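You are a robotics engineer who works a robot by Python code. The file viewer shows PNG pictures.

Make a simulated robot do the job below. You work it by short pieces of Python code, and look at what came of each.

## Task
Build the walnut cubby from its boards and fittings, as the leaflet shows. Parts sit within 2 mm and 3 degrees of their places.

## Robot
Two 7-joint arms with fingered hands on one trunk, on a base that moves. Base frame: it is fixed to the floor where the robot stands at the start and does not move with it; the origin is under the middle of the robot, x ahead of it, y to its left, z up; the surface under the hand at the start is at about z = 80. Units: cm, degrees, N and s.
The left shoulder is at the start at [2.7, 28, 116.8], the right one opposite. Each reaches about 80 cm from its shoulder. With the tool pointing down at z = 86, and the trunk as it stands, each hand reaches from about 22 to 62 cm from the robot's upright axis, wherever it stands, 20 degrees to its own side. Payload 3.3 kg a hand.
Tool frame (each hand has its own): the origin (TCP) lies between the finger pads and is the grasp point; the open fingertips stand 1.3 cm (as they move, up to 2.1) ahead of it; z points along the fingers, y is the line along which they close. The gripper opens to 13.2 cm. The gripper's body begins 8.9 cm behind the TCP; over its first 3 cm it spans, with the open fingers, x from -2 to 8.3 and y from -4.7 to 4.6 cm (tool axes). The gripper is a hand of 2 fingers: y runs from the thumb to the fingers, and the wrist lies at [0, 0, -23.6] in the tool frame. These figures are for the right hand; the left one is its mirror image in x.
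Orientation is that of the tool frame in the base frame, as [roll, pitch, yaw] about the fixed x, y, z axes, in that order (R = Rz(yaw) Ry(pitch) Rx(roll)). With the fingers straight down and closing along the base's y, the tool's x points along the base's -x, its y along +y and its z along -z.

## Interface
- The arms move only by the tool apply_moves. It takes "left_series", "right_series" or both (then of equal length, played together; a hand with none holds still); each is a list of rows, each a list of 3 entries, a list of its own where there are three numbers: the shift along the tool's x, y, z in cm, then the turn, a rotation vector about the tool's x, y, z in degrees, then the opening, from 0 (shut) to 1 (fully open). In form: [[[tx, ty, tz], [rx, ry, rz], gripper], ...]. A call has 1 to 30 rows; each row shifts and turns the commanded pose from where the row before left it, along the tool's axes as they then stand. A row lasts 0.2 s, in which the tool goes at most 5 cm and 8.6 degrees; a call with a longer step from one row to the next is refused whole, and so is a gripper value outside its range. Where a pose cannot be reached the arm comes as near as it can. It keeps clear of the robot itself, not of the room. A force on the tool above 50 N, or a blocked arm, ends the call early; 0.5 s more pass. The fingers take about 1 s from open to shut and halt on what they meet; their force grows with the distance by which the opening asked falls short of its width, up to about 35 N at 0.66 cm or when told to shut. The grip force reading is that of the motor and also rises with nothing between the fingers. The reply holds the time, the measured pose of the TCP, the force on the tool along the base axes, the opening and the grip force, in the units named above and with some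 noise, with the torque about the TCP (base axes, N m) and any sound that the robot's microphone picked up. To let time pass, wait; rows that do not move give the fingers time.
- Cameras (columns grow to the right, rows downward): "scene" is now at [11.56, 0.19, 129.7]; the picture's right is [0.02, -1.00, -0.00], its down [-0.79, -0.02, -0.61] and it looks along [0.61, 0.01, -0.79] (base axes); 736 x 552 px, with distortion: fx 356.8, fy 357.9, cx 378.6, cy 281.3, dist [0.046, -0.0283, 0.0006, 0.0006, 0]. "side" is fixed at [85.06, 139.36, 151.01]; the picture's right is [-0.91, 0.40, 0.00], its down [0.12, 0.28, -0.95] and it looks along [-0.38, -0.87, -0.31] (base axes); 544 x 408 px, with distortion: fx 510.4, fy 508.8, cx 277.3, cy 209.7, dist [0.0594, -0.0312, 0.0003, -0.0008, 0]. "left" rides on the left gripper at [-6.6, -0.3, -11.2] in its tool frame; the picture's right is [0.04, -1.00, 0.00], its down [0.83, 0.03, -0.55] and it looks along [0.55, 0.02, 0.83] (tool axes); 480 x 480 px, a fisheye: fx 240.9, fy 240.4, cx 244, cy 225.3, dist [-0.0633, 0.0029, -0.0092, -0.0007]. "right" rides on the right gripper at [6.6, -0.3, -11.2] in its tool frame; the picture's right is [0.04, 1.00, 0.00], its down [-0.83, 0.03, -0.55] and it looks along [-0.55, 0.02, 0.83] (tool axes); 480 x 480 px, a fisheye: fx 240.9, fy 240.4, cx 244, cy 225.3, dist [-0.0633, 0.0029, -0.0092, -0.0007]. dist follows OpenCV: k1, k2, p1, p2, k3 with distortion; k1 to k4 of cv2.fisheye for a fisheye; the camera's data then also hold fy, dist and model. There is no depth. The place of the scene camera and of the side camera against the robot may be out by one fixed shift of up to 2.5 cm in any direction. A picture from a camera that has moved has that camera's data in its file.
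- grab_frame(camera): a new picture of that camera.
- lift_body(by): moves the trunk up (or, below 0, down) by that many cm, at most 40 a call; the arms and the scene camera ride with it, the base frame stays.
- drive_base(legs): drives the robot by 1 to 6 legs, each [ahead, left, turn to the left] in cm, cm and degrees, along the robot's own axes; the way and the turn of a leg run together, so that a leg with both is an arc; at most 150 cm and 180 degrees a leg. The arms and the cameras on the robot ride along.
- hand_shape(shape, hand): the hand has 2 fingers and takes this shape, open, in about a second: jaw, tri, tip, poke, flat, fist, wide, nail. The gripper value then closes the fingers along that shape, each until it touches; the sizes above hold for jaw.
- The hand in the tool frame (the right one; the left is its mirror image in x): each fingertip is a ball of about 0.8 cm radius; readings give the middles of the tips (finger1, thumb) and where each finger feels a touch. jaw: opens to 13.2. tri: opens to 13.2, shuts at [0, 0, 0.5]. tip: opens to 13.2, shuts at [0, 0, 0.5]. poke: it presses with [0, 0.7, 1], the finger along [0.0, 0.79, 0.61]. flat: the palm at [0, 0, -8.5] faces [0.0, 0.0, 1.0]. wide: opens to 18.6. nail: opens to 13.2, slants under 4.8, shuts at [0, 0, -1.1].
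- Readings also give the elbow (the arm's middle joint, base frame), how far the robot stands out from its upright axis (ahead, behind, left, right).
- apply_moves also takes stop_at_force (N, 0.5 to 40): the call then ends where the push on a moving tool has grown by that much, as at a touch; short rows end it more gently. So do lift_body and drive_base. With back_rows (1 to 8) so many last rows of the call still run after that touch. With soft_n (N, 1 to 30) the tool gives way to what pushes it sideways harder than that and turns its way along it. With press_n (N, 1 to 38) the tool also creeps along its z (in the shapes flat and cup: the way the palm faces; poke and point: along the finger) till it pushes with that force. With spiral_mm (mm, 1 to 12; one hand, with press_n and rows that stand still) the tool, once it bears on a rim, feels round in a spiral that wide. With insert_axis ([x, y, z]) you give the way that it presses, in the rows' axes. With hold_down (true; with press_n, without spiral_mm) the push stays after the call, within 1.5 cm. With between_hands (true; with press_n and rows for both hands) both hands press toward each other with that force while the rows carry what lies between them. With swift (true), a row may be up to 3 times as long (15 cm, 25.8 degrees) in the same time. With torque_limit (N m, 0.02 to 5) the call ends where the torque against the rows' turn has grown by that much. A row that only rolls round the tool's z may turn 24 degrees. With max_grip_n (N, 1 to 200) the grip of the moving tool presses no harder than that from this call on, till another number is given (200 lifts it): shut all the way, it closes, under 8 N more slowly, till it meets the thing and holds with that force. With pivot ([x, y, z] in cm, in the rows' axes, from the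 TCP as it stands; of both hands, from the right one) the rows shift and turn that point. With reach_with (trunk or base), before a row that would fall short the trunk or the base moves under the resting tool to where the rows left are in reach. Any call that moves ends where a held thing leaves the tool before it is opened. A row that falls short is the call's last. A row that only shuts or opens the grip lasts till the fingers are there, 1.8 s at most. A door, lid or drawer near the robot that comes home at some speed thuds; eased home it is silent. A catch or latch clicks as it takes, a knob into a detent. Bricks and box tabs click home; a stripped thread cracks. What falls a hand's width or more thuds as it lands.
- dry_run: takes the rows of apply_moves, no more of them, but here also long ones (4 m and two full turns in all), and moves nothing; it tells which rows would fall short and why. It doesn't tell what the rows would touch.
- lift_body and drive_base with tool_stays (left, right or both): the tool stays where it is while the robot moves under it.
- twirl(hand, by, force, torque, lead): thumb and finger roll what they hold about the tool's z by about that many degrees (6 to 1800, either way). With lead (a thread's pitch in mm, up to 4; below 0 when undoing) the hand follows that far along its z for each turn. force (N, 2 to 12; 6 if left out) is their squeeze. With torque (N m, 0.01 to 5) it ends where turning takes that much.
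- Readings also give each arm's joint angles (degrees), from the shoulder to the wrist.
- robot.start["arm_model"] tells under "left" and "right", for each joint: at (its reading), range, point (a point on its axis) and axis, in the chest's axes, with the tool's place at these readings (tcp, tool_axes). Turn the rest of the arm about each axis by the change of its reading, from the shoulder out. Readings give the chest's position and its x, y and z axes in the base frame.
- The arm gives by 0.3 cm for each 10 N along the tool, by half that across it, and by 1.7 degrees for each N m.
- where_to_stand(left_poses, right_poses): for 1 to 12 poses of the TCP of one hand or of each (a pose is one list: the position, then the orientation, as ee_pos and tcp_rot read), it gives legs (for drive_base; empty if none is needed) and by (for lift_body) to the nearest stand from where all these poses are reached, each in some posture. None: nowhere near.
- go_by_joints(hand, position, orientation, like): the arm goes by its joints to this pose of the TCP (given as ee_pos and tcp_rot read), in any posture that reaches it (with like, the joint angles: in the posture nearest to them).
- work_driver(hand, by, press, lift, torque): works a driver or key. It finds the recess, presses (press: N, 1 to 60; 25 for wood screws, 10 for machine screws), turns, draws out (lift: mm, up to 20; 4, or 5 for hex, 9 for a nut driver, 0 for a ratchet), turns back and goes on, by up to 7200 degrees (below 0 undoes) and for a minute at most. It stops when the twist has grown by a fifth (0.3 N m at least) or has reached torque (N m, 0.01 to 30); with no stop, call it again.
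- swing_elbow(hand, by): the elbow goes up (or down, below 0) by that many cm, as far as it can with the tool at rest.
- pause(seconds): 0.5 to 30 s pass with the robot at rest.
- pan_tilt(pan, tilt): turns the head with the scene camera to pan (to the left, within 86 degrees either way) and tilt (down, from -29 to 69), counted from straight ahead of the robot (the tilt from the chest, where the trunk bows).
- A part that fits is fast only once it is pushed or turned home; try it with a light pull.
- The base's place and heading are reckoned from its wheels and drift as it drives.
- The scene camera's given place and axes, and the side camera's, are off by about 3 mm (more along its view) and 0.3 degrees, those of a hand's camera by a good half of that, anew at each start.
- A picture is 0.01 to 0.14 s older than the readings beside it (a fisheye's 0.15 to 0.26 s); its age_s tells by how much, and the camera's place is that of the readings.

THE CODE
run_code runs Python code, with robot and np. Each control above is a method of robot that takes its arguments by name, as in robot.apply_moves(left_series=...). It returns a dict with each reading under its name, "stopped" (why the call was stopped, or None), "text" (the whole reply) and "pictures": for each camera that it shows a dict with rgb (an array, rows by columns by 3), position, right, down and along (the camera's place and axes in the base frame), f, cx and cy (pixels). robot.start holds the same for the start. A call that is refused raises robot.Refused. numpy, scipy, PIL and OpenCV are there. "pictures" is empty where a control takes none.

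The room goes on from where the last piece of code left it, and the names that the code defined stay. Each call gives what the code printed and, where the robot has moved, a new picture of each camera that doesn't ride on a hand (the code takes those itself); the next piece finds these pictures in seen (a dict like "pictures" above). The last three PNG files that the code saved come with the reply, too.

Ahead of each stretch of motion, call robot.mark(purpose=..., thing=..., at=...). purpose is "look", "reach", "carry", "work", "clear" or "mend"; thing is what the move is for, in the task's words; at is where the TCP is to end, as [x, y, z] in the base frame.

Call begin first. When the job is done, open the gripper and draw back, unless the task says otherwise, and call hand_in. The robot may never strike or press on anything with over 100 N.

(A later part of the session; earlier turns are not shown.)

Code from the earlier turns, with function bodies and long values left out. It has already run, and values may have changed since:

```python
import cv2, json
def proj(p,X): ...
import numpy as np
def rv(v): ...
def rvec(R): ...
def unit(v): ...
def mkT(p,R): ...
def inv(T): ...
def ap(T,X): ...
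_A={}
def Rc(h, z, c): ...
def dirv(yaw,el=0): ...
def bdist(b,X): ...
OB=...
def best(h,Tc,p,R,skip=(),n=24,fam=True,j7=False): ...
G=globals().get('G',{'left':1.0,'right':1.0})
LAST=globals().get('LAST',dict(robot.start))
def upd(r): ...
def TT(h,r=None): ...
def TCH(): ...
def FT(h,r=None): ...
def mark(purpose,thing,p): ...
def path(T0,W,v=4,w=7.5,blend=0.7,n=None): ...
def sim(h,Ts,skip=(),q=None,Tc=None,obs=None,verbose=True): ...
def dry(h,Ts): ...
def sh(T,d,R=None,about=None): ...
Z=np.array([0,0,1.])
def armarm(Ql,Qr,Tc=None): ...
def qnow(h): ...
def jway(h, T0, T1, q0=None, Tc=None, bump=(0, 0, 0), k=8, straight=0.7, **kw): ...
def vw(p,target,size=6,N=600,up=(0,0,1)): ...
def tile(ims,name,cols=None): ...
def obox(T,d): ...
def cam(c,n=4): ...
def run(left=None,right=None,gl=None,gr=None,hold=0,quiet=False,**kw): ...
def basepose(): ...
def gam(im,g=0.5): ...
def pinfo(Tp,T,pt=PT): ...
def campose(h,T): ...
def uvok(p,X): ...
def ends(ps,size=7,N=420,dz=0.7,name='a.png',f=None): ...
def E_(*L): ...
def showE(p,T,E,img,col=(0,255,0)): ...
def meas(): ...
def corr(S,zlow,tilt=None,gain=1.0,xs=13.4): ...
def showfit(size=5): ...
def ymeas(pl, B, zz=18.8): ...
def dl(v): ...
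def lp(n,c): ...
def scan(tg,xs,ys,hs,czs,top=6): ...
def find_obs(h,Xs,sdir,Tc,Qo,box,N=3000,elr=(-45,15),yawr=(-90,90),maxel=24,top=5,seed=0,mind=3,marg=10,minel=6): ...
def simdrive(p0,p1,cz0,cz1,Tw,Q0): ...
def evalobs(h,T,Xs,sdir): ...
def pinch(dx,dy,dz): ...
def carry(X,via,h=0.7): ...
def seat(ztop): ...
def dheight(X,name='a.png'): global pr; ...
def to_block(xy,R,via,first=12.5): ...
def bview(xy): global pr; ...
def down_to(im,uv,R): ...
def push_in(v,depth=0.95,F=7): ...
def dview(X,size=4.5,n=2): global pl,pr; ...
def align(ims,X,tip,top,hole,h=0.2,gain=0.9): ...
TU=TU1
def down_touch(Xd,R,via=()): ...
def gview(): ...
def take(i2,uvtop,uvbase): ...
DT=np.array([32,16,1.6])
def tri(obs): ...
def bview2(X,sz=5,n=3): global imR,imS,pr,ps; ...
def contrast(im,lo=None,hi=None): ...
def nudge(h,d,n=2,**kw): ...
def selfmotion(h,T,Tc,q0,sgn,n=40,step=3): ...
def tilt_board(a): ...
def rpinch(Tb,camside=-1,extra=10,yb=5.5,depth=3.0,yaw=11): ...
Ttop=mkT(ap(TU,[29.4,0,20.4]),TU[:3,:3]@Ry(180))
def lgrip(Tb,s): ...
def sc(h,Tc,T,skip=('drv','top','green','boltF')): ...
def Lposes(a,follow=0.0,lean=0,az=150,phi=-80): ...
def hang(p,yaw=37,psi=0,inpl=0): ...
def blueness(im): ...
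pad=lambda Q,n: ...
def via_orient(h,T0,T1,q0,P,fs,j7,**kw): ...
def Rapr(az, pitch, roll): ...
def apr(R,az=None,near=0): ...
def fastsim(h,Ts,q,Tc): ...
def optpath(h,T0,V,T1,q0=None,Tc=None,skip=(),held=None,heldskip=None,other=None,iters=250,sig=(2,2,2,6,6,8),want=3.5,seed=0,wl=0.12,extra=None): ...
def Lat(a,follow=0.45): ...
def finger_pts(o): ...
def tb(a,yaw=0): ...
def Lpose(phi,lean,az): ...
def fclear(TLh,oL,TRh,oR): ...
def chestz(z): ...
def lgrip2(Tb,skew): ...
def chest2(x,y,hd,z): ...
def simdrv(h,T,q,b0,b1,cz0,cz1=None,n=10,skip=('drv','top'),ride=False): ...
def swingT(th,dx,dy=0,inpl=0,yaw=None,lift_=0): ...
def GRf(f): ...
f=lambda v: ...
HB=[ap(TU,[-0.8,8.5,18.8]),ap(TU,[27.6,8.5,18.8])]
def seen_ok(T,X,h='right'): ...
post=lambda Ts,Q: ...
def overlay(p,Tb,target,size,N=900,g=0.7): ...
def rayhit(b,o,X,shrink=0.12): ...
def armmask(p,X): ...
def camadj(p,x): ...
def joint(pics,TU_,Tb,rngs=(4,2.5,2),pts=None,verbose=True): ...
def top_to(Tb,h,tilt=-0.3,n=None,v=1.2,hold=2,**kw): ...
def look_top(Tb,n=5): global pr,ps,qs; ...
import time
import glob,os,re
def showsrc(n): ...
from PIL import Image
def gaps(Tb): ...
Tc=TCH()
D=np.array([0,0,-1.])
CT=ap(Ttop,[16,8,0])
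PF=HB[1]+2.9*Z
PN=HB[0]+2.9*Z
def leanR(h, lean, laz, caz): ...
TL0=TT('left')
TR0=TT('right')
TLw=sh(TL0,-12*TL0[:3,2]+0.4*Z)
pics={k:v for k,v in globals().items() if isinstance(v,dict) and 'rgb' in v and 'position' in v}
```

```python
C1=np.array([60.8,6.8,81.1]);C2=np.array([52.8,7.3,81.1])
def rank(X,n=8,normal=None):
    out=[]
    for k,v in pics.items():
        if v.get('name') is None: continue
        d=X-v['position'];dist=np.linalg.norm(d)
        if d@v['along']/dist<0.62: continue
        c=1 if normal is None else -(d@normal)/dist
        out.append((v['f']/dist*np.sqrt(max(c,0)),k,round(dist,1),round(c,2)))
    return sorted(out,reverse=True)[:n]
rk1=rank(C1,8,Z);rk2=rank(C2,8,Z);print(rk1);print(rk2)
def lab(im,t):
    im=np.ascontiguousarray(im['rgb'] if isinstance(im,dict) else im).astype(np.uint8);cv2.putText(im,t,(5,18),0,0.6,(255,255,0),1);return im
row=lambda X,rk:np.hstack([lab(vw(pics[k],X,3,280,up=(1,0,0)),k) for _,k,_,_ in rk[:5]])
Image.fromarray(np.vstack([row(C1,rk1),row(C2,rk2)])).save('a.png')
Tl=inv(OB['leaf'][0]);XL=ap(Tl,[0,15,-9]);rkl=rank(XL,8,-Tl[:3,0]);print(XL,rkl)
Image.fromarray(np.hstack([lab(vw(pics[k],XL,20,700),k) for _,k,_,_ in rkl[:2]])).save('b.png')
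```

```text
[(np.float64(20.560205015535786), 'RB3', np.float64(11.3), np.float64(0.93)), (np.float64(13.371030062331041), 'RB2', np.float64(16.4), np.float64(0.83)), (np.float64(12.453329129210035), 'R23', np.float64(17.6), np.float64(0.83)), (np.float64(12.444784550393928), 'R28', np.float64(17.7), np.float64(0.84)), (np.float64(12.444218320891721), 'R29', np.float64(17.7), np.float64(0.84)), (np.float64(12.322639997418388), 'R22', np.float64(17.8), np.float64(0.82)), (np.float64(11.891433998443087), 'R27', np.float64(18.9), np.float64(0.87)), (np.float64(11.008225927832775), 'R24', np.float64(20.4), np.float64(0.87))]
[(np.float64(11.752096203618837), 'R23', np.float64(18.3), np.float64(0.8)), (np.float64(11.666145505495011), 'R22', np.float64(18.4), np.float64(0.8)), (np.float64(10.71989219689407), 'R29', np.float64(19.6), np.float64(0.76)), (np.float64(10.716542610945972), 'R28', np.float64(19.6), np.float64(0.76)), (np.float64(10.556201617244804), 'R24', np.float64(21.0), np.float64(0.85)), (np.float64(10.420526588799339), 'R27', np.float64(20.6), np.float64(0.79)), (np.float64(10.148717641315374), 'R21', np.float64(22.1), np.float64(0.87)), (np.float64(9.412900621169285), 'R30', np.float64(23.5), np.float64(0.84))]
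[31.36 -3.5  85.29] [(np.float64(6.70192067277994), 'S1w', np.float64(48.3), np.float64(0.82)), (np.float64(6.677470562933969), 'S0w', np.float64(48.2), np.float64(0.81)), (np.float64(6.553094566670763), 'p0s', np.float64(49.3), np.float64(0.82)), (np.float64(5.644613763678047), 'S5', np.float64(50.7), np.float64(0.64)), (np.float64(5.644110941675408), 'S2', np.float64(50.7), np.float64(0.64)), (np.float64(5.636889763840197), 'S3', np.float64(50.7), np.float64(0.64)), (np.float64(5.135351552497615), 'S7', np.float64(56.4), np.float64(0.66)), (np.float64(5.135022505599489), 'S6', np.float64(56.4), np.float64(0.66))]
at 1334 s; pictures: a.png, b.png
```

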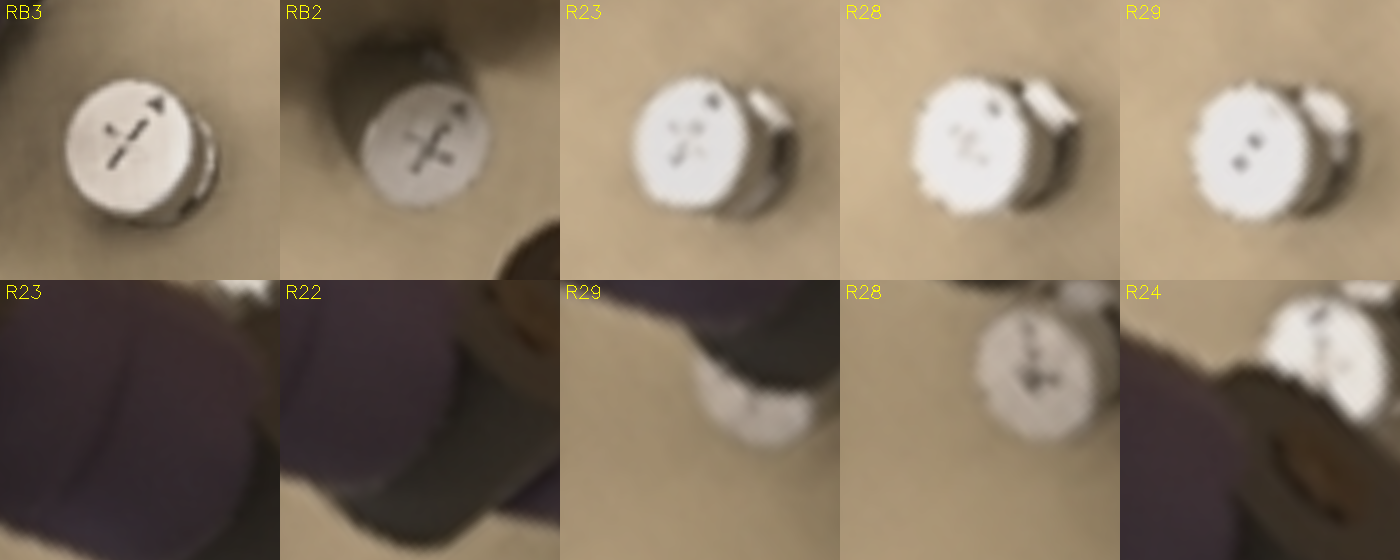

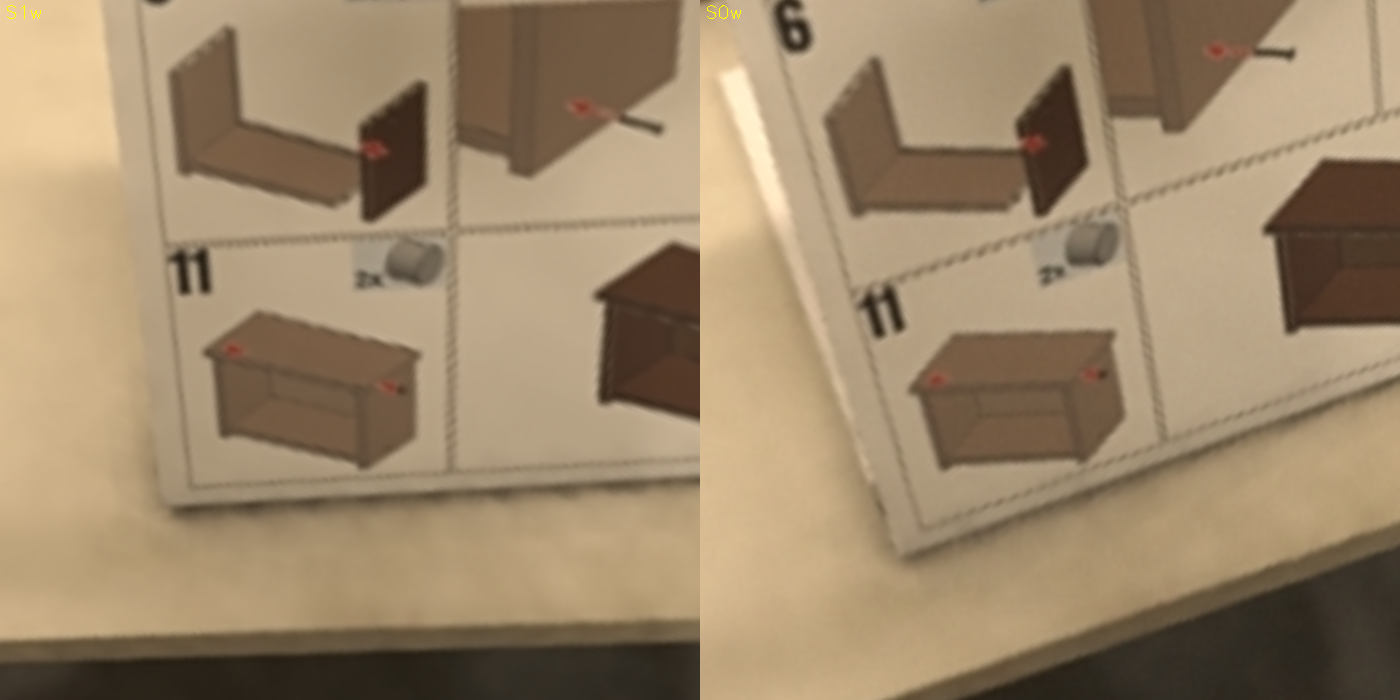

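```python
res=[]
for lean,laz in ((10,70),(15,70),(20,70),(15,100),(20,100),(15,45)):
  for caz in (150,180,210):
    T1=mkT(PN+2*Z,leanR('right',lean,laz,caz))
    for bump in ((0,-5,4),(3,-9,4),(0,-12,3)):
        try: W=jway('right',TR0,T1,bump=bump,skip=('topf','Ur'),j7=110)
        except Exception as e: continue
        Ts=path(TR0,W);Q,E,c=sim('right',Ts,skip=(),verbose=False);A=_A['right'];m=np.minimum(Q-A['lo'],A['hi']-Q)
        res.append((min(m.min(),c[:-4].min()*4)-E.max()*20,lean,laz,caz,bump,len(Ts),E.max().round(1),c[:-4].min().round(1),m.min().round(),m[-1].min().round(),Q[-1].round()))
for r_ in sorted(res,key=lambda r:-r[0])[:12]: print(r_)
```

```text
(np.float64(13.184063779051431), 20, 70, 150, (0, -12, 3), 17, np.float64(0.0), np.float64(3.3), np.float64(13.0), np.float64(13.0), array([ 107.,  -10., -118.,  111.,  -44.,  -11.,  153.]))
(np.float64(12.736837430856161), 20, 100, 210, (0, -5, 4), 22, np.float64(0.0), np.float64(3.2), np.float64(14.0), np.float64(14.0), array([ 112.,   -9., -127.,  106.,  -27.,    4.,   91.]))
(np.float64(12.402174322365083), 20, 100, 180, (0, -5, 4), 19, np.float64(0.0), np.float64(3.1), np.float64(16.0), np.float64(16.0), array([ 109.,   -7., -124.,  106.,  -31.,    4.,  118.]))
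(np.float64(12.366647682722714), 15, 100, 150, (0, -12, 3), 17, np.float64(0.0), np.float64(3.1), np.float64(13.0), np.float64(13.0), array([ 108.,  -10., -120.,  102.,  -40.,    7.,  148.]))
(np.float64(12.277297780322925), 20, 100, 150, (0, -12, 3), 16, np.float64(0.0), np.float64(3.1), np.float64(18.0), np.float64(18.0), array([ 106.,   -5., -120.,  105.,  -36.,    3.,  144.]))
(np.float64(11.935403358277608), 20, 70, 180, (0, -12, 3), 20, np.float64(0.0), np.float64(3.0), np.float64(12.0), np.float64(12.0), array([ 110.,  -11., -120.,  111.,  -40.,  -10.,  126.]))
(np.float64(11.90880340172751), 20, 100, 150, (0, -5, 4), 16, np.float64(0.0), np.float64(3.0), np.float64(18.0), np.float64(18.0), array([ 107.,   -5., -121.,  105.,  -36.,    3.,  145.]))
(np.float64(11.646089320327727), 15, 100, 180, (0, -12, 3), 19, np.float64(0.0), np.float64(2.9), np.float64(12.0), np.float64(12.0), array([ 111.,  -11., -123.,  102.,  -36.,    8.,  120.]))
(np.float64(11.549081040457322), 20, 100, 180, (0, -12, 3), 19, np.float64(0.0), np.float64(2.9), np.float64(17.0), np.float64(17.0), array([ 109.,   -6., -123.,  106.,  -32.,    3.,  117.]))
(np.float64(11.535519322961933), 20, 70, 150, (3, -9, 4), 17, np.float64(0.0), np.float64(2.9), np.float64(13.0), np.float64(13.0), array([ 108.,  -10., -119.,  111.,  -42.,  -10.,  154.]))
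(np.float64(11.183512407936854), 20, 70, 180, (3, -9, 4), 20, np.float64(0.0), np.float64(2.9), np.float64(11.0), np.float64(11.0), array([ 111.,  -12., -122.,  111.,  -38.,   -9.,  127.]))
(np.float64(11.089011670821176), 20, 100, 210, (0, -12, 3), 22, np.float64(0.0), np.float64(2.8), np.float64(14.0), np.float64(15.0), array([ 111.,   -8., -126.,  106.,  -28.,    4.,   91.]))
at 1334 s; pictures: none, as the robot has not moved
```

```python
OB['topf']=obox(sh(Ttop,0.8*Z),DT)
RLp=leanR('left',15,-15,165);RRp=leanR('right',16,100,280)
def tipT(P,R): return mkT(P-0.5*R[:,2],R)
TLp=tipT(HB[1]+0.3*TU[:3,1]+4.2*Z,RLp);TRp=tipT(HB[0]+0.3*TU[:3,1]+0.3*TU[:3,0]+4.2*Z,RRp)
res=[]
for bump in ((0,-5,4),(3,-9,4),(0,-12,3),(3,-12,6),(4,-6,7),(2,-8,8)):
    W=jway('right',TR0,sh(TRp,2*Z),bump=bump,skip=('topf','Ur'),j7=30)+[TRp]
    Ts=path(TR0,W,w=8);print(bump,end=' ');Q,E,c=sim('right',Ts);print('    ',c.round(1))
TLw=sh(TL0,-12*TL0[:3,2]+0.5*Z)
WL=[sh(TL0,-1.5*TL0[:3,2]+0.5*Z),TLw,mkT(TLw[:3,3]*0.8+TLp[:3,3]*0.2+7*Z,TL0[:3,:3]@rv(0.4*rvec(TL0[:3,:3].T@RLp))),sh(TLp,4*Z+[-2,1,0]),TLp]
TsL=path(TL0,WL);QL,E,c=sim('left',TsL);print(c.round(1))
print('finger clearance',[round(float(bdist(OB['topf'],ap(T,finger_pts(4.5))).min()),1) for T in TsL])
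print(finger_pts(4.5).round(1))
```

```text
(0, -5, 4) sim right n 29 err 0.0@1 clear 2.8 topf@18 margin 5 j2@28 qend [ 119.  -18. -135.  103.  -17.   10.   28.]
     [4.7 3.9 3.3 3.2 3.3 3.1 3.3 4.  4.6 4.5 4.4 4.4 4.5 4.7 4.4 3.8 3.3 2.9 2.8 3.  3.5 4.1 4.6 5.2 5.8 6.3 6.6 5.9 5.2]
(3, -9, 4) sim right n 29 err 0.0@10 clear 2.4 leaf@9 margin 4 j2@28 qend [ 120.  -19. -136.  103.  -16.   10.   28.]
     [4.5 3.3 2.5 2.4 2.9 3.9 3.5 3.  2.6 2.4 2.5 3.1 4.  5.  6.1 6.  5.5 5.  4.5 4.3 4.2 4.4 4.7 5.2 5.8 6.3 6.6 5.9 5.2]
(0, -12, 3) sim right n 29 err 0.0@4 clear 2.8 sup1@3 margin 6 j2@28 qend [ 118.  -17. -134.  103.  -20.    9.   27.]
     [4.6 3.7 3.  2.8 3.  3.7 4.7 4.7 4.4 4.3 4.2 4.3 4.8 5.4 6.  6.1 6.3 6.6 6.2 5.3 4.6 4.1 4.3 4.8 5.5 6.1 6.5 5.9 5.2]
(3, -12, 6) sim right n 29 err 0.0@14 clear 3.0 sup1@2 margin 6 j2@28 qend [ 118.  -17. -133.  103.  -20.    9.   27.]
     [4.5 3.5 3.  3.2 4.  4.8 4.3 3.8 3.5 3.6 4.  4.8 5.8 6.2 6.6 7.2 8.  8.  7.4 6.8 6.3 6.  5.9 6.  6.4 6.7 6.8 5.9 5.2]
(4, -6, 7) sim right n 29 err 0.0@18 clear 3.1 sup1@2 margin 4 j2@28 qend [ 120.  -19. -136.  103.  -16.   10.   28.]
     [4.5 3.5 3.1 3.4 4.4 4.6 4.  3.6 3.4 3.7 4.4 5.3 5.3 5.2 5.1 5.1 5.2 5.2 5.3 5.5 5.7 5.8 6.1 6.4 6.7 6.9 6.9 6.  5.2]
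(2, -8, 8) sim right n 29 err 0.0@2 clear 3.7 sup1@2 margin 7 j2@28 qend [ 117.  -16. -133.  103.  -21.    9.   26.]
     [4.6 3.9 3.7 4.1 5.1 6.  5.6 5.4 5.3 5.6 6.1 6.6 6.7 6.9 7.  7.2 7.  6.7 6.4 6.3 6.4 6.4 6.6 6.8 6.9 7.  6.9 6.  5.2]
sim left n 19 err 0.0@5 clear 2.3 topf@0 margin 17 j5@16 qend [  93.   19. -106.   70.  -64.    0.   31.]
[2.3 3.  5.  6.9 7.  6.7 6.6 6.7 7.1 7.3 7.2 7.2 7.3 7.6 8.  8.5 8.2 6.4 5.2]
Traceback (most recent call last):
  File "code513", line 12, in <module>
    print('finger clearance',[round(float(bdist(OB['topf'],ap(T,finger_pts(4.5))).min()),1) for T in TsL])
                                                           ~~^^^^^^^^^^^^^^^^^^^
ValueError: setting an array element with a sequence. The requested array has an inhomogeneous shape after 2 dimensions. The detected shape was (2, 12) + inhomogeneous part.
at 1334 s; pictures: none, as the robot has not moved
```

```python
RRp=leanR('right',19,100,280);TRp=tipT(HB[0]+0.3*TU[:3,1]+0.3*TU[:3,0]+4.2*Z,RRp)
WR=jway('right',TR0,sh(TRp,2*Z),bump=(2,-8,8),skip=('topf','Ur'),j7=30)+[TRp]
TsR=path(TR0,WR,w=8);QR,E,c=sim('right',TsR)
def fcl(Ts,os_,keys=('topf','Ul','Ur','Uback')):
    out=[]
    for T,o in zip(Ts,np.broadcast_to(os_,len(Ts))):
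        P,rr=finger_pts(o);P=np.asarray(P).reshape(-1,3);rr=np.resize(rr,len(P))
        out.append(min(float((bdist(OB[k],ap(T,P))-rr).min()) for k in keys))
    return np.round(out,1)
P_,r_=finger_pts(4.5);print(np.shape(P_),np.shape(r_));print(np.round(P_,1).reshape(-1,3)[:12].tolist(),np.round(r_,2))
TLa=sh(TL0,0.25*Z)
TLw=sh(TL0,-13*TL0[:3,2]+0.3*Z)
WL=[sh(TL0,-10.5*TL0[:3,2]+0.3*Z),sh(TLw,2*Z),mkT(TLw[:3,3]*0.85+TLp[:3,3]*0.15+7*Z,TL0[:3,:3]@rv(0.4*rvec(TL0[:3,:3].T@RLp))),sh(TLp,4*Z+[-2,1,0]),TLp]
TsL=[TLa]*3+path(TLa,WL,n=len(TsR)-3);QL,E,c=sim('left',TsL)
gL=np.r_[[0.36]*16,np.linspace(0.36,0,6),[0]*(len(TsL)-22)]
print(fcl(TsL,gL*13.2));print(fcl(TsR,0.5));armarm(QL,QR)
print(dry('left',TsL));print(dry('right',TsR))
```

```text
sim right n 28 err 0.0@17 clear 3.6 sup1@2 margin 9 j2@27 qend [ 116.  -14. -133.  105.  -19.    6.   24.]
(12, 3) (12,)
[[0.0, 3.1, 0.5], [0.0, 3.8, -0.2], [0.0, 4.6, -1.0], [0.0, 4.9, -2.6], [0.0, 5.2, -4.2], [0.0, 3.9, -6.8], [0.0, -3.1, 0.5], [0.0, -3.8, -0.2], [0.0, -4.6, -1.0], [0.0, -4.9, -2.6], [0.0, -5.2, -4.2], [0.0, -3.9, -6.8]] [0.8  0.85 1.05 0.9  1.15 1.1  0.8  0.85 1.05 0.9  1.15 1.1 ]
sim left n 28 err 0.0@0 clear 0.8 topf@2 margin 16 j5@25 qend [  92.   20. -104.   70.  -65.   -1.   30.]
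[1.5 1.5 1.5 1.5 1.4 1.4 1.7 2.5 3.2 3.4 3.4 3.4 3.5 3.8 4.  4.  3.8 3.8 3.9 4.1 4.5 4.7 4.8 4.8 4.6 3.6 1.9 1. ]
[3.5 3.3 2.2 1.9 2.  2.7 3.7 4.6 5.2 5.7 6.1 6.4 6.4 6.4 6.3 6.2 6.1 5.8 5.7 5.5 5.3 4.9 4.5 4.1 3.7 3.2 1.9 1. ]
arm-arm 17.6@26
every row is in reach
left fingertips at the last pose, as now bent (base frame): [[62.9, 33.0, 103.3], [64.1, 35.4, 103.5]]
every row is in reach
right fingertips at the last pose, as now bent (base frame): [[37.0, 22.4, 104.3], [40.0, 22.3, 104.3]]
at 1334 s; pictures: scene, side
```

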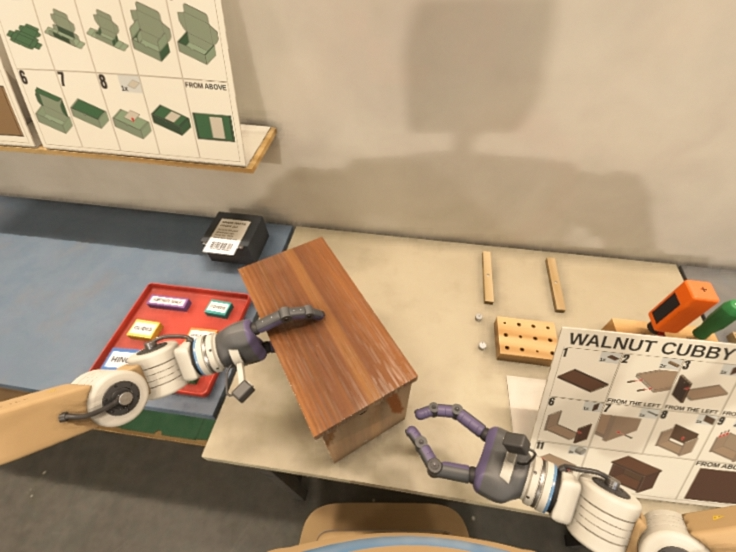

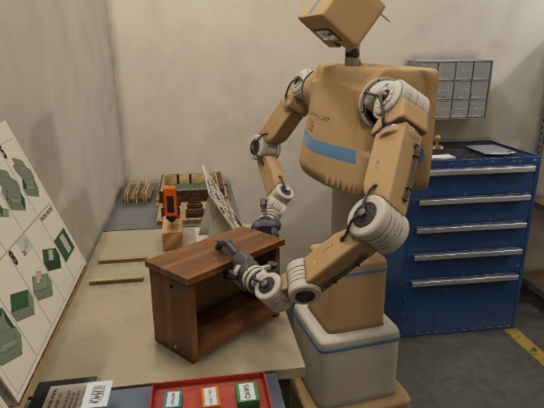

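```python
mark('clear','top board',TLw[:3,3])
r=run(left=[sh(TL0,0.3*Z),sh(TL0,0.5*Z),sh(TL0,0.5*Z)],gl=[0.0,0.36,0.36],quiet=True)
TLa=TT('left');print('left',(TLa[:3,3]-TL0[:3,3]).round(2),FT('left')[0].round(1),LAST['left_opening'],r['stopped'],r.get('heard'))
if not r['stopped'] and abs(TLa[2,3]-TL0[2,3])<0.8 and LAST['left_opening']>3.5:
    TsL=path(TLa,WL,n=len(TsR));gL=np.r_[[0.36]*14,np.linspace(0.36,0,6),[0]*(len(TsL)-20)]
    print(fcl(TsL,gL*13.2).min())
    mark('reach','top board',TRp[:3,3])
    r=run(left=TsL,right=TsR,gl=gL,gr=np.r_[[0.1]*12,0],hold=1)
    print(TT('left')[:3,3]-TLp[:3,3],TT('right')[:3,3]-TRp[:3,3],qnow('left'),qnow('right'))
```

```text
left [-0.18  0.12 -0.34] [0.7 0.7 0.6] 4.4 None None
0.9
t 1341.8 stopped: None chest z 137.65 {}
  left p [ 54.71  46.97 104.63] z [0.253, -0.069, -0.965] y [-0.264, -0.965, 0.0] F [ 0.  -0.2 -1.1] M [ 0.01 -0.01 -0.01] open 0.01 gf 35.3 tips [[-0.02, 0.54, 0.33], [-0.02, -0.36, 0.28]] q [92, 21, -103, 73, -66, -3, 31]
  right p [ 32.4   29.64 104.76] z [-0.057, 0.327, -0.943] y [-0.986, -0.167, 0.002] F [-0.   0.5  0.1] M [ 0.02  0.   -0.01] open 0.01 gf 34.9 tips [[-0.02, 0.65, 0.34], [0.03, -0.28, 0.3]] q [111, -9, -125, 107, -30, 3, 21]
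[ 0.1   0.06 -0.05] [ 0.04 -0.11  0.09] [  92.2   21.4 -102.9   73.4  -65.8   -2.8   31.3] [ 111.2   -8.7 -124.9  106.7  -29.9    3.2   21. ]
at 1342 s; pictures: scene, side
```

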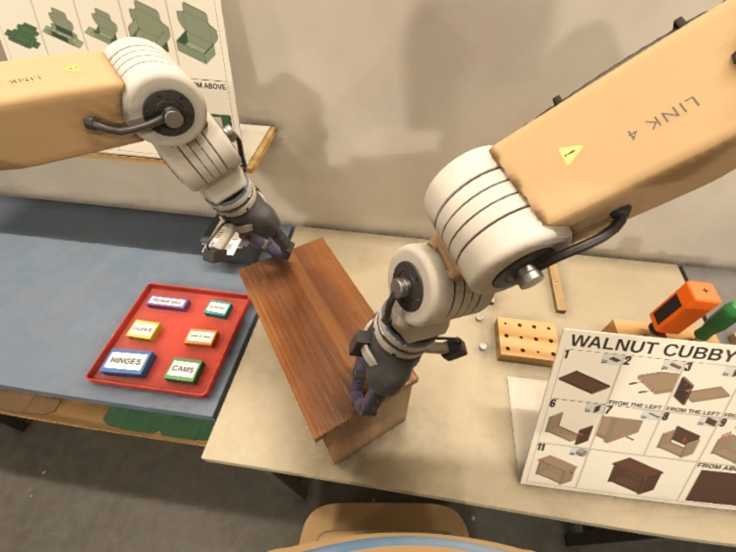

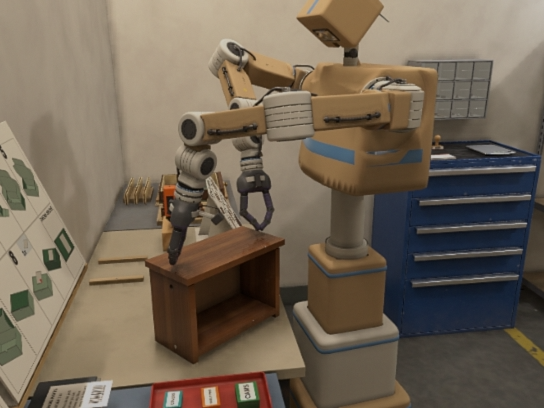

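```python
def tipz(h):
    T=TT(h);return min(ap(T,t)[2] for t in np.array(LAST[h+'_fingertips']))-0.8
def press2(dl,dr,n,**kw):
    S={}
    for h,d in (('left',dl),('right',dr)):
        T=TT(h);s=T[:3,:3].T@(np.asarray(d,float))/n;S[h+'_series']=[[list(map(float,s)),[0,0,0],float(G[h])] for i in range(n)]+[[[0,0,0],[0,0,0],float(G[h])]]*2
    r=upd(robot.apply_moves(**S,**kw))
    for h in ('left','right'): print(h,TT(h)[:3,3].round(2),'tip z %.2f'%tipz(h),FT(h)[0].round(1),np.round(LAST[h+'_fingertips'],2).tolist())
    print(r['stopped'],r.get('heard'));return r
print(tipz('left'),tipz('right'))
mark('work','top board',TT('right')[:3,3]-2*Z)
r=press2(-1.3*Z,-1.4*Z,4,stop_at_force=12)
r=press2(-1.8*Z,-1.8*Z,12,stop_at_force=36)
```

```text
103.50630077325138 103.64701805900211
left [ 54.76  46.87 103.59] tip z 102.47 [-0.4  0.2  7. ] [[-0.02, 0.54, 0.33], [-0.02, -0.36, 0.28]]
right [ 32.41  29.69 103.75] tip z 102.59 [0.4 0.7 9.4] [[-0.02, 0.65, 0.34], [-0.01, -0.38, 0.39]]
None None
left [ 54.82  46.83 103.13] tip z 102.01 [-2.2  3.5 32. ] [[-0.02, 0.54, 0.33], [-0.02, -0.36, 0.28]]
right [ 32.42  29.8  103.15] tip z 102.03 [ 0.7 -3.5 39.8] [[-0.02, 0.65, 0.34], [-0.02, -0.36, 0.25]]
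None None
at 1346 s; pictures: scene, side
```

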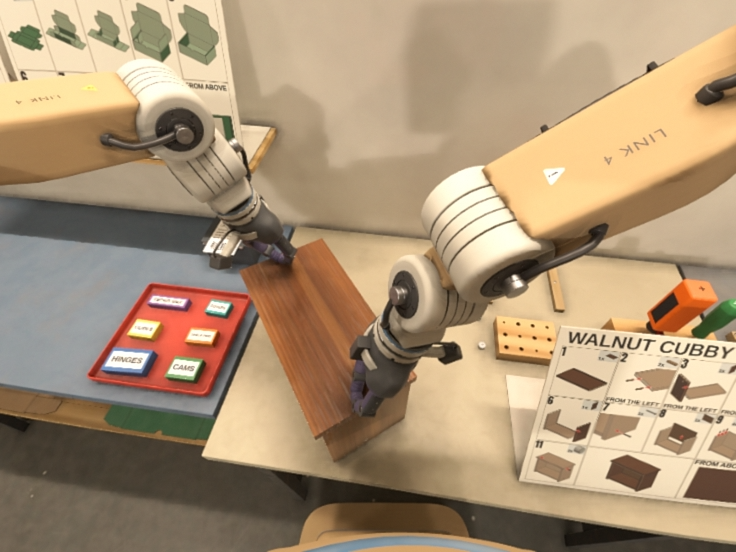

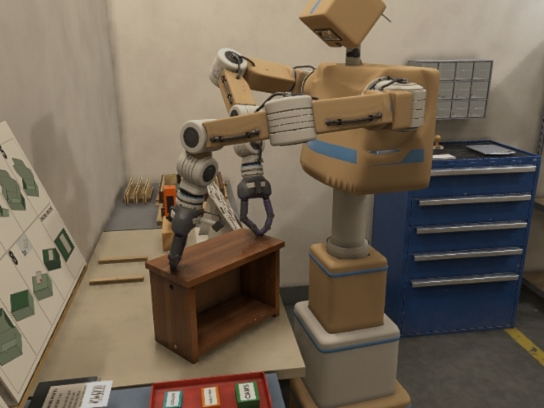

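```python
r=press2(-0.75*Z+np.array([-0.05,0.08,0]),-0.35*Z+np.array([0,-0.08,0]),6)
pd=cam('side',4);pl=cam('left',3);pr=cam('right',3)
tile([gam(vw(pd,HB[1]+np.array([-3,0,0]),24,700),0.7),gam(vw(pd,HB[0],24,700),0.7)],'a.png')
```

```text
left [ 54.77  46.78 103.06] tip z 102.00 [-0.2  2.6 42.4] [[-0.04, 0.53, 0.26], [-0.04, -0.39, 0.26]]
right [ 32.41  29.68 103.03] tip z 101.91 [ 0.9 -1.9 44.1] [[-0.02, 0.65, 0.34], [0.01, -0.3, 0.16]]
None None
at 1348 s; pictures: scene, side, a.png
```

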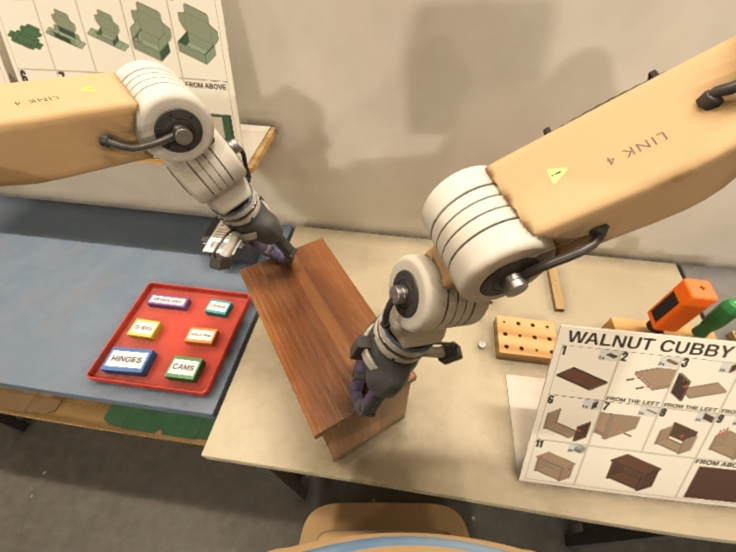

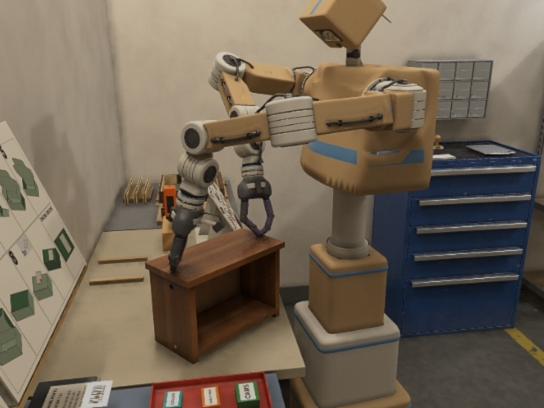

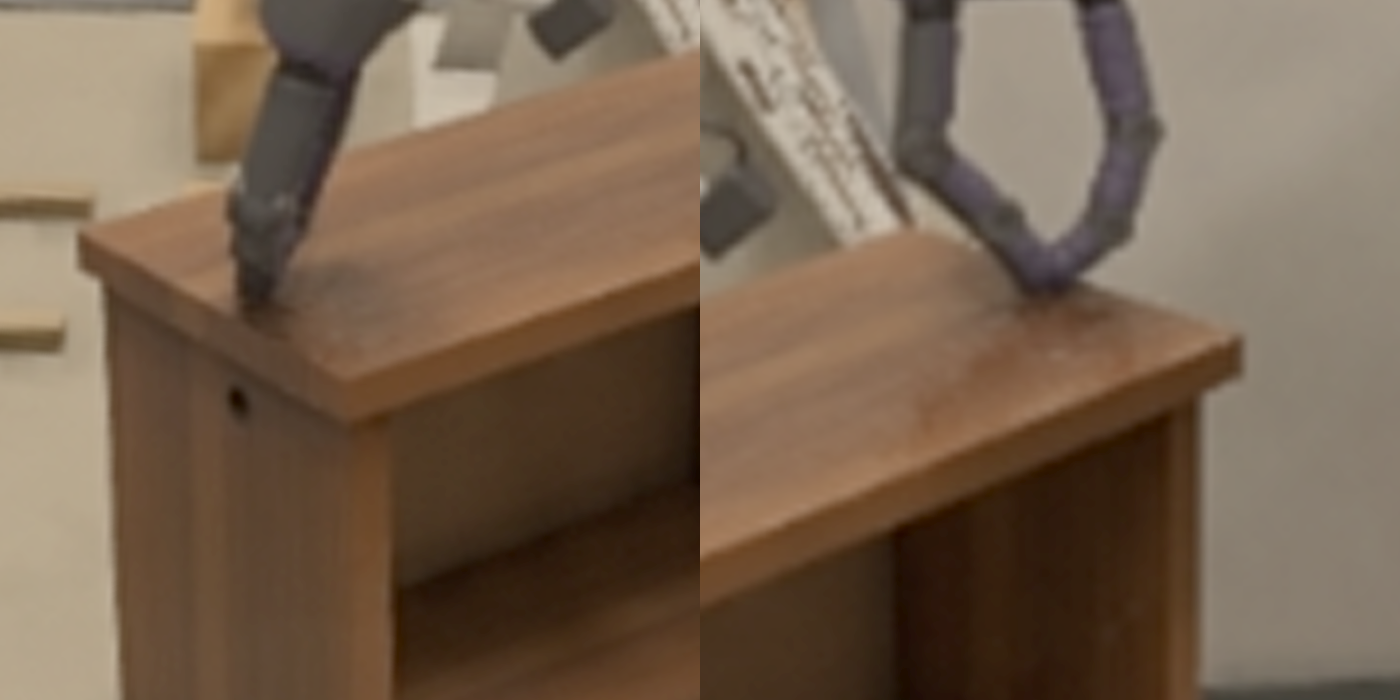

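```python
ps=cam('scene',6);pd=cam('side',8)
Tb_=sh(Ttop,0.3*Z)
for P in ([pd],[ps,pd],[pr,ps,pd,pl]):
    Tbx,qs_=joint(P,TU,Tb_,rngs=(7,4,2.5,2));gaps(Tbx)
tile([gam(vw(pr,ap(TU,[-1,1,18]),14,700),0.6),gam(vw(pl,ap(TU,[27,15,18]),14,700),0.6)],'a.png')
showsrc('joint') if False else None
```

```text
n 331 mad 0.03 cams [[-2.43, 1.48, 0.04, -0.07, -0.43, 0.96]]
   near tip-hole (U axes) [-0.08 -0.17 -2.68]
   far tip-hole (U axes) [-0.08 -0.12 -2.63]
   tilt (about U x,y,z) [ 0.26 -0.1   0.11]
gaps [[0.0, 0.04], [0.05, 0.09]]
n 488 mad 0.04 cams [[-0.23, -0.13, 0.13, 0.15, -0.16, 0.04], [-2.33, 1.44, 0.35, 0.05, -0.39, 0.93]]
   near tip-hole (U axes) [ 0.04  0.05 -2.56]
   far tip-hole (U axes) [ 0.04 -0.03 -2.5 ]
   tilt (about U x,y,z) [ 0.42 -0.12 -0.17]
gaps [[0.11, 0.17], [0.17, 0.23]]
n 743 mad 0.05 cams [[0.01, 0.15, 0.26, -0.55, -0.16, 0.1], [-0.25, -0.24, 0.01, 0.23, -0.18, 0.07], [-2.3, 1.84, -0.25, -0.27, -0.29, 0.96], [-0.05, 0.09, -0.16, -0.04, 0.02, 0.16]]
   near tip-hole (U axes) [-0.    0.02 -2.48]
   far tip-hole (U axes) [-0.   -0.03 -2.59]
   tilt (about U x,y,z) [ 0.25  0.22 -0.09]
gaps [[0.2, 0.23], [0.09, 0.12]]
at 1348 s; pictures: a.png
```

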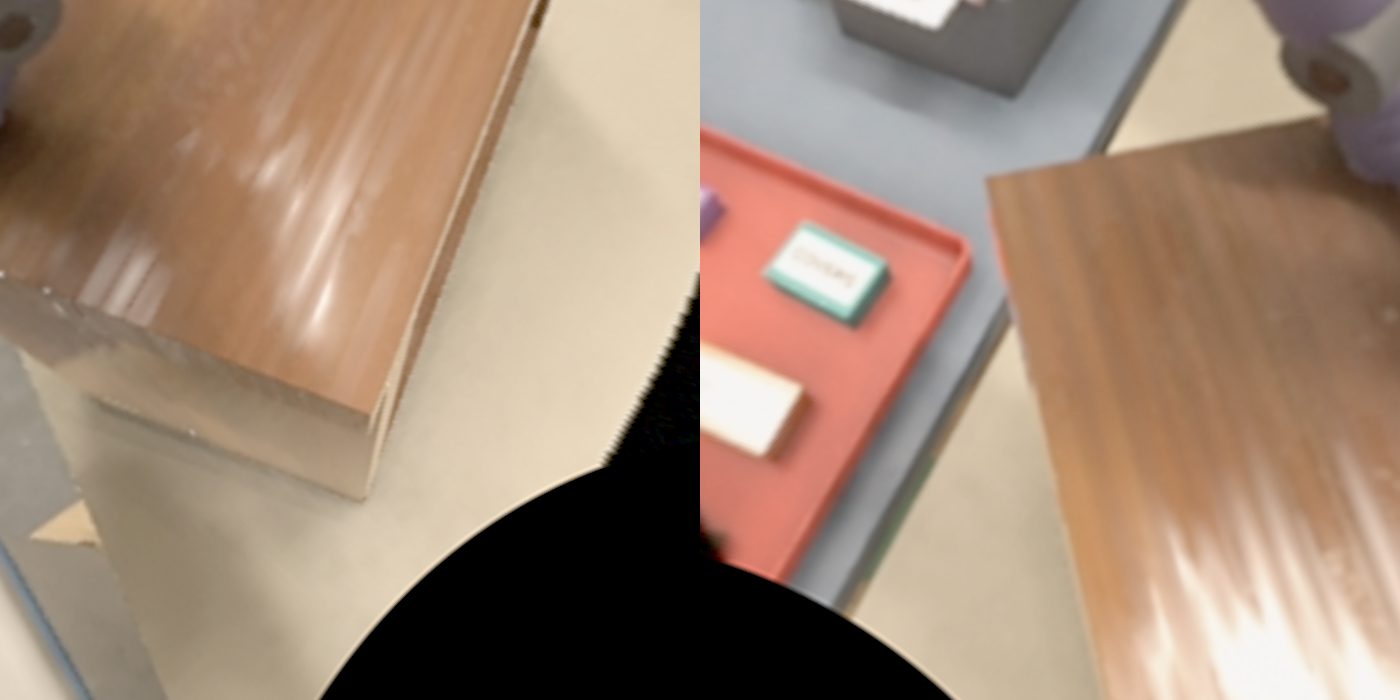

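```python
pd0=pd;ps0=ps
r=press2(-0.36*Z,-0.2*Z,4)
print(LAST.get('left_mean force'),LAST.get('right_mean force'))
pd=cam('side',8)
def shiftpx(a,b,X,hw=(14,6)):
    u,v=np.round(proj(a,X)).astype(int);f=lambda p:cv2.cvtColor(p['rgb'].astype(np.float32),cv2.COLOR_RGB2GRAY)[v-hw[1]:v+hw[1],u-hw[0]:u+hw[0]]
    A,B=f(a),f(b);gy=np.gradient((A+B)/2,axis=0);s=np.linalg.lstsq(np.c_[gy.ravel(),A.ravel(),np.ones(A.size)],(A-B).ravel(),rcond=None)[0]
    return s[0]*np.linalg.norm(X-a['position'])/a['f']
qd=qs_[2]
for x in (25,13,2): 
    a=dict(qd);a['rgb']=pd0['rgb'];b=dict(qd);b['rgb']=pd['rgb'];print(x,'sank %.3f'%shiftpx(a,b,ap(TU,[x,16,19.6])))
```

```text
left [ 54.82  46.8  102.91] tip z 101.84 [-0.   4.  47.1] [[-0.04, 0.53, 0.26], [-0.04, -0.39, 0.26]]
right [ 32.34  29.62 102.94] tip z 101.82 [ 0.1 -1.9 47.2] [[-0.02, 0.65, 0.34], [0.01, -0.3, 0.16]]
None None
[1.3, 3.58, 47.47] [0.28, -2.12, 46.77]
25 sank 0.066
13 sank 0.059
2 sank 0.056
at 1349 s; pictures: scene, side
```

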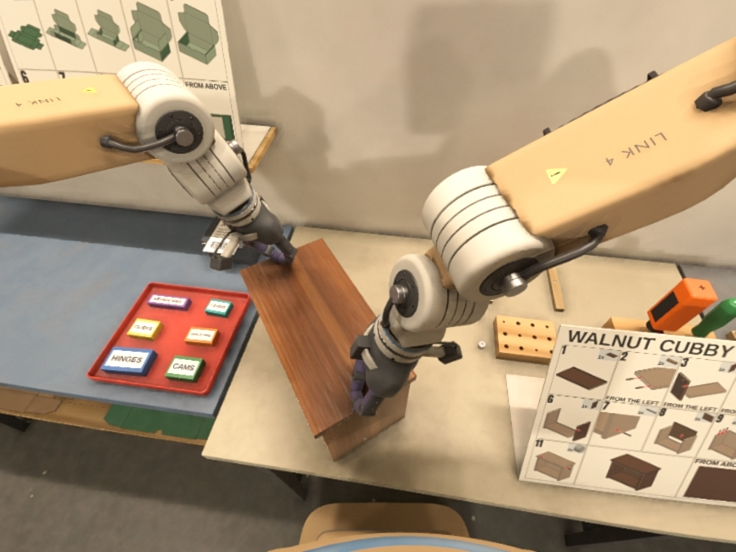

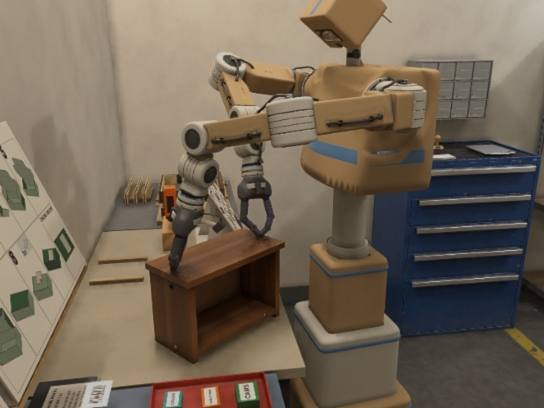

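```python
TLc=TT('left');TRc=TT('right');print(ap(inv(TU),TLc[:3,3]).round(1),ap(inv(TU),TRc[:3,3]).round(1))
for dy in (4.5,-5.7):
    d=TU[:3,1]*dy
    _=sim('left',path(TLc,[sh(TLc,d+Z)],n=6),skip=('topf',));_=sim('right',path(TRc,[sh(TRc,d+Z)],n=6),skip=('topf',))
    print(dry('left',[sh(TLc,d+3.5*Z)])[:60],'|',dry('right',[sh(TRc,d+3.5*Z)])[:60])
print('commanded below measured: left %.2f right %.2f'%(1.3+1.8+0.75+0.36-(104.63-TLc[2,3]),1.4+1.8+0.35+0.2-(104.76-TRc[2,3])))
```

```text
[27.6  8.7 21.7] [-0.7  8.6 21.7]
sim left n 6 err 0.0@0 clear 6.3 Ul@0 margin 20 j5@5 qend [  91.   29. -103.   81.  -64.   -6.   30.]
sim right n 6 err 0.0@5 clear 5.4 self@5 margin 10 j2@5 qend [ 104.  -13. -118.  101.  -38.    0.   20.]
every row is in reach
left fingertips at the last pose, as n | every row is in reach
right fingertips at the last pose, as 
sim left n 6 err 0.0@4 clear 6.1 Uback@3 margin 21 j5@4 qend [  90.    6. -106.   49.  -63.    3.   25.]
sim right n 6 err 0.0@5 clear 5.9 Uback@2 margin 18 j2@0 qend [ 105.    3. -124.  106.  -34.    3.    8.]
every row is in reach
left fingertips at the last pose, as n | every row is in reach
right fingertips at the last pose, as 
commanded below measured: left 2.49 right 1.93
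at 1349 s; pictures: scene, side
```

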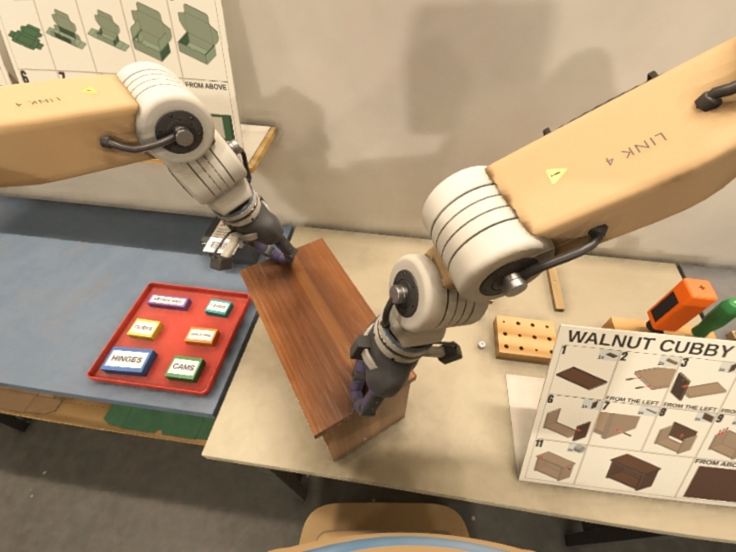

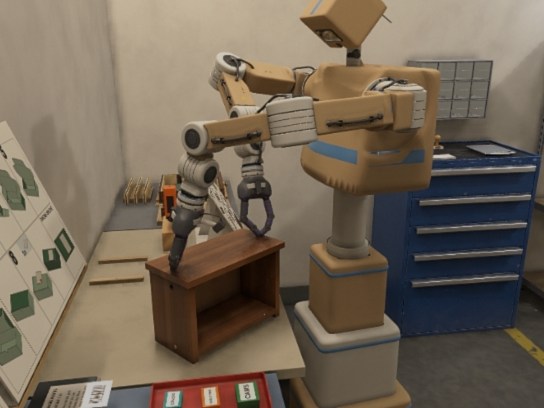

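```python
def steps2(SL,SR,hold=0,**kw):
    S={}
    for h,ds in (('left',SL),('right',SR)):
        R=TT(h)[:3,:3];S[h+'_series']=[[list(map(float,R.T@np.asarray(d,float))),[0,0,0],float(G[h])] for d in list(ds)+[np.zeros(3)]*hold]
    r=upd(robot.apply_moves(**S,**kw))
    for h in ('left','right'): print(h,'U',ap(inv(TU),TT(h)[:3,3]).round(2),'tip z %.2f'%tipz(h),FT(h)[0].round(1))
    print(r['stopped'],r.get('heard'));return r
def hop(up,dy,down):
    y=TU[:3,1]*dy
    return [up*0.35*Z,up*0.4*Z,up*0.25*Z+0.02*y,0.25*y+0.3*Z,0.46*y,0.25*y-0.3*Z,0.02*y-down*0.3*Z,-down*0.25*Z,-down*0.2*Z,-down*0.13*Z,-down*0.08*Z,-down*0.04*Z]
def sank(p0,p1):
    a=dict(qd);a['rgb']=p0['rgb'];b=dict(qd);b['rgb']=p1['rgb']
    print('front edge sank',[round(shiftpx(a,b,ap(TU,[x,16,19.6])),3) for x in (24,13,4)],'back edge',[round(shiftpx(a,b,ap(TU,[x,0,20.4]),(8,4)),3) for x in (27,15,6)],'bottom',round(shiftpx(a,b,ap(TU,[13,15,0.8])),3))
pd1=pd
mark('work','top board',TT('right')[:3,3]+4*TU[:3,1])
r=steps2(hop(3.4,4.0,3.2),hop(2.85,4.0,2.7),hold=2)
pd2=cam('side',8);sank(pd1,pd2)
```

```text
left U [27.63 12.84 21.64] tip z 101.78 [-3.5  5.4 47.1]
right U [-0.58 12.45 21.89] tip z 102.01 [ 3.  -2.3 46.4]
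None None
front edge sank [np.float64(0.127), np.float64(0.093), np.float64(0.051)] back edge [np.float64(-0.02), np.float64(0.385), np.float64(0.033)] bottom -0.002
at 1352 s; pictures: scene, side
```

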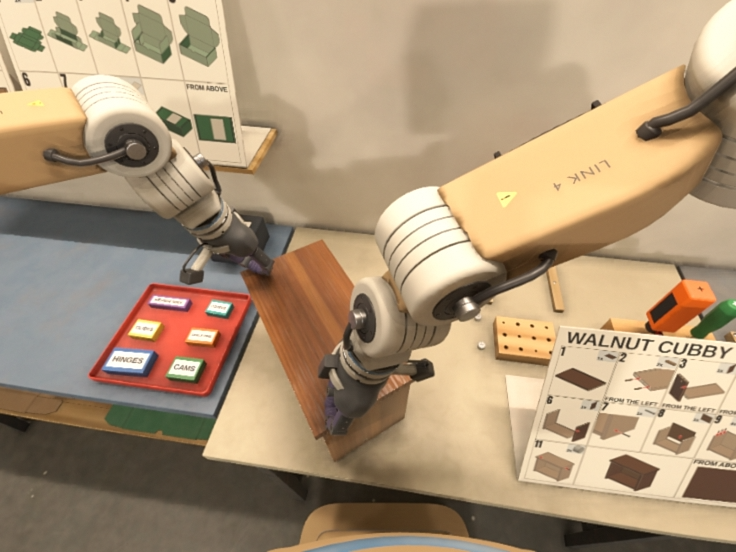

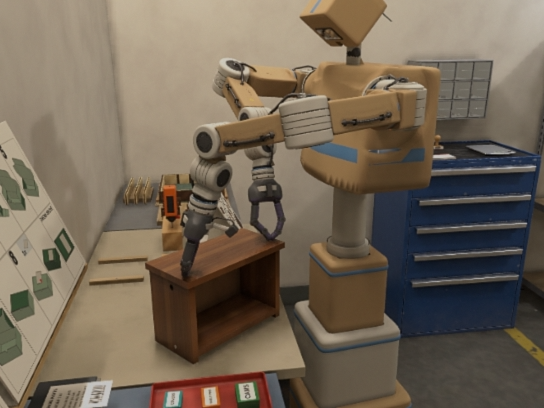

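```python
def hop(up,dy,down):
    y=TU[:3,1]*dy
    return [up*0.35*Z,up*0.4*Z,up*0.25*Z+0.01*y,0.12*y+0.3*Z,0.24*y,0.26*y,0.24*y,0.12*y-0.3*Z,0.01*y-down*0.3*Z,-down*0.25*Z,-down*0.2*Z,-down*0.13*Z,-down*0.08*Z,-down*0.04*Z]
mark('work','top board',TT('right')[:3,3]-9*TU[:3,1])
r=steps2(hop(3.4,-9.2,3.25),hop(2.85,-8.9,2.8),hold=2)
pd3=cam('side',8);sank(pd2,pd3);sank(pd1,pd3)
ps=cam('scene',6);pl=cam('left',3);pr=cam('right',3)
for P in ([pd3],[ps,pd3],[pr,ps,pd3,pl]):
    Tbx,_=joint(P,TU,sh(Ttop,0.1*Z),rngs=(7,4,2.5,2));gaps(Tbx)
```

```text
left U [27.6   3.6  21.66] tip z 101.80 [-2.4  3.6 44.1]
right U [-0.64  3.5  21.79] tip z 101.91 [ 1.9 -4.3 42.4]
None None
front edge sank [np.float64(-0.179), np.float64(-0.023), np.float64(0.013)] back edge [np.float64(0.171), np.float64(0.175), np.float64(-0.094)] bottom 0.04
front edge sank [np.float64(-0.016), np.float64(0.065), np.float64(0.074)] back edge [np.float64(0.147), np.float64(-0.033), np.float64(-0.183)] bottom 0.044
n 341 mad 0.04 cams [[-2.39, 1.51, 0.07, -0.07, -0.37, 0.97]]
   near tip-hole (U axes) [ 0.17  0.14 -2.6 ]
   far tip-hole (U axes) [ 0.17  0.21 -2.52]
   tilt (about U x,y,z) [ 0.33 -0.17  0.14]
gaps [[0.07, 0.12], [0.16, 0.21]]
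n 489 mad 0.04 cams [[-0.12, 0.23, 0.18, -0.16, -0.11, -0.01], [-2.26, 1.42, 0.28, 0.03, -0.32, 0.93]]
   near tip-hole (U axes) [ 0.05  0.09 -2.64]
   far tip-hole (U axes) [ 0.05 -0.02 -2.59]
   tilt (about U x,y,z) [ 0.42 -0.09 -0.22]
gaps [[0.03, 0.09], [0.08, 0.14]]
n 797 mad 0.06 cams [[0.07, -0.01, 0.29, -0.58, -0.01, -0.08], [-0.03, 0.1, 0.1, 0.02, -0.02, -0.23], [-1.98, 1.4, 0.28, 0.04, -0.13, 0.89], [-0.02, 0.01, -0.04, 0.14, 0.08, -0.26]]
   near tip-hole (U axes) [ 0.02  0.05 -2.61]
   far tip-hole (U axes) [ 0.02 -0.16 -2.67]
   tilt (about U x,y,z) [ 0.54  0.11 -0.43]
gaps [[0.05, 0.12], [-0.0, 0.07]]
at 1355 s; pictures: scene, side
```

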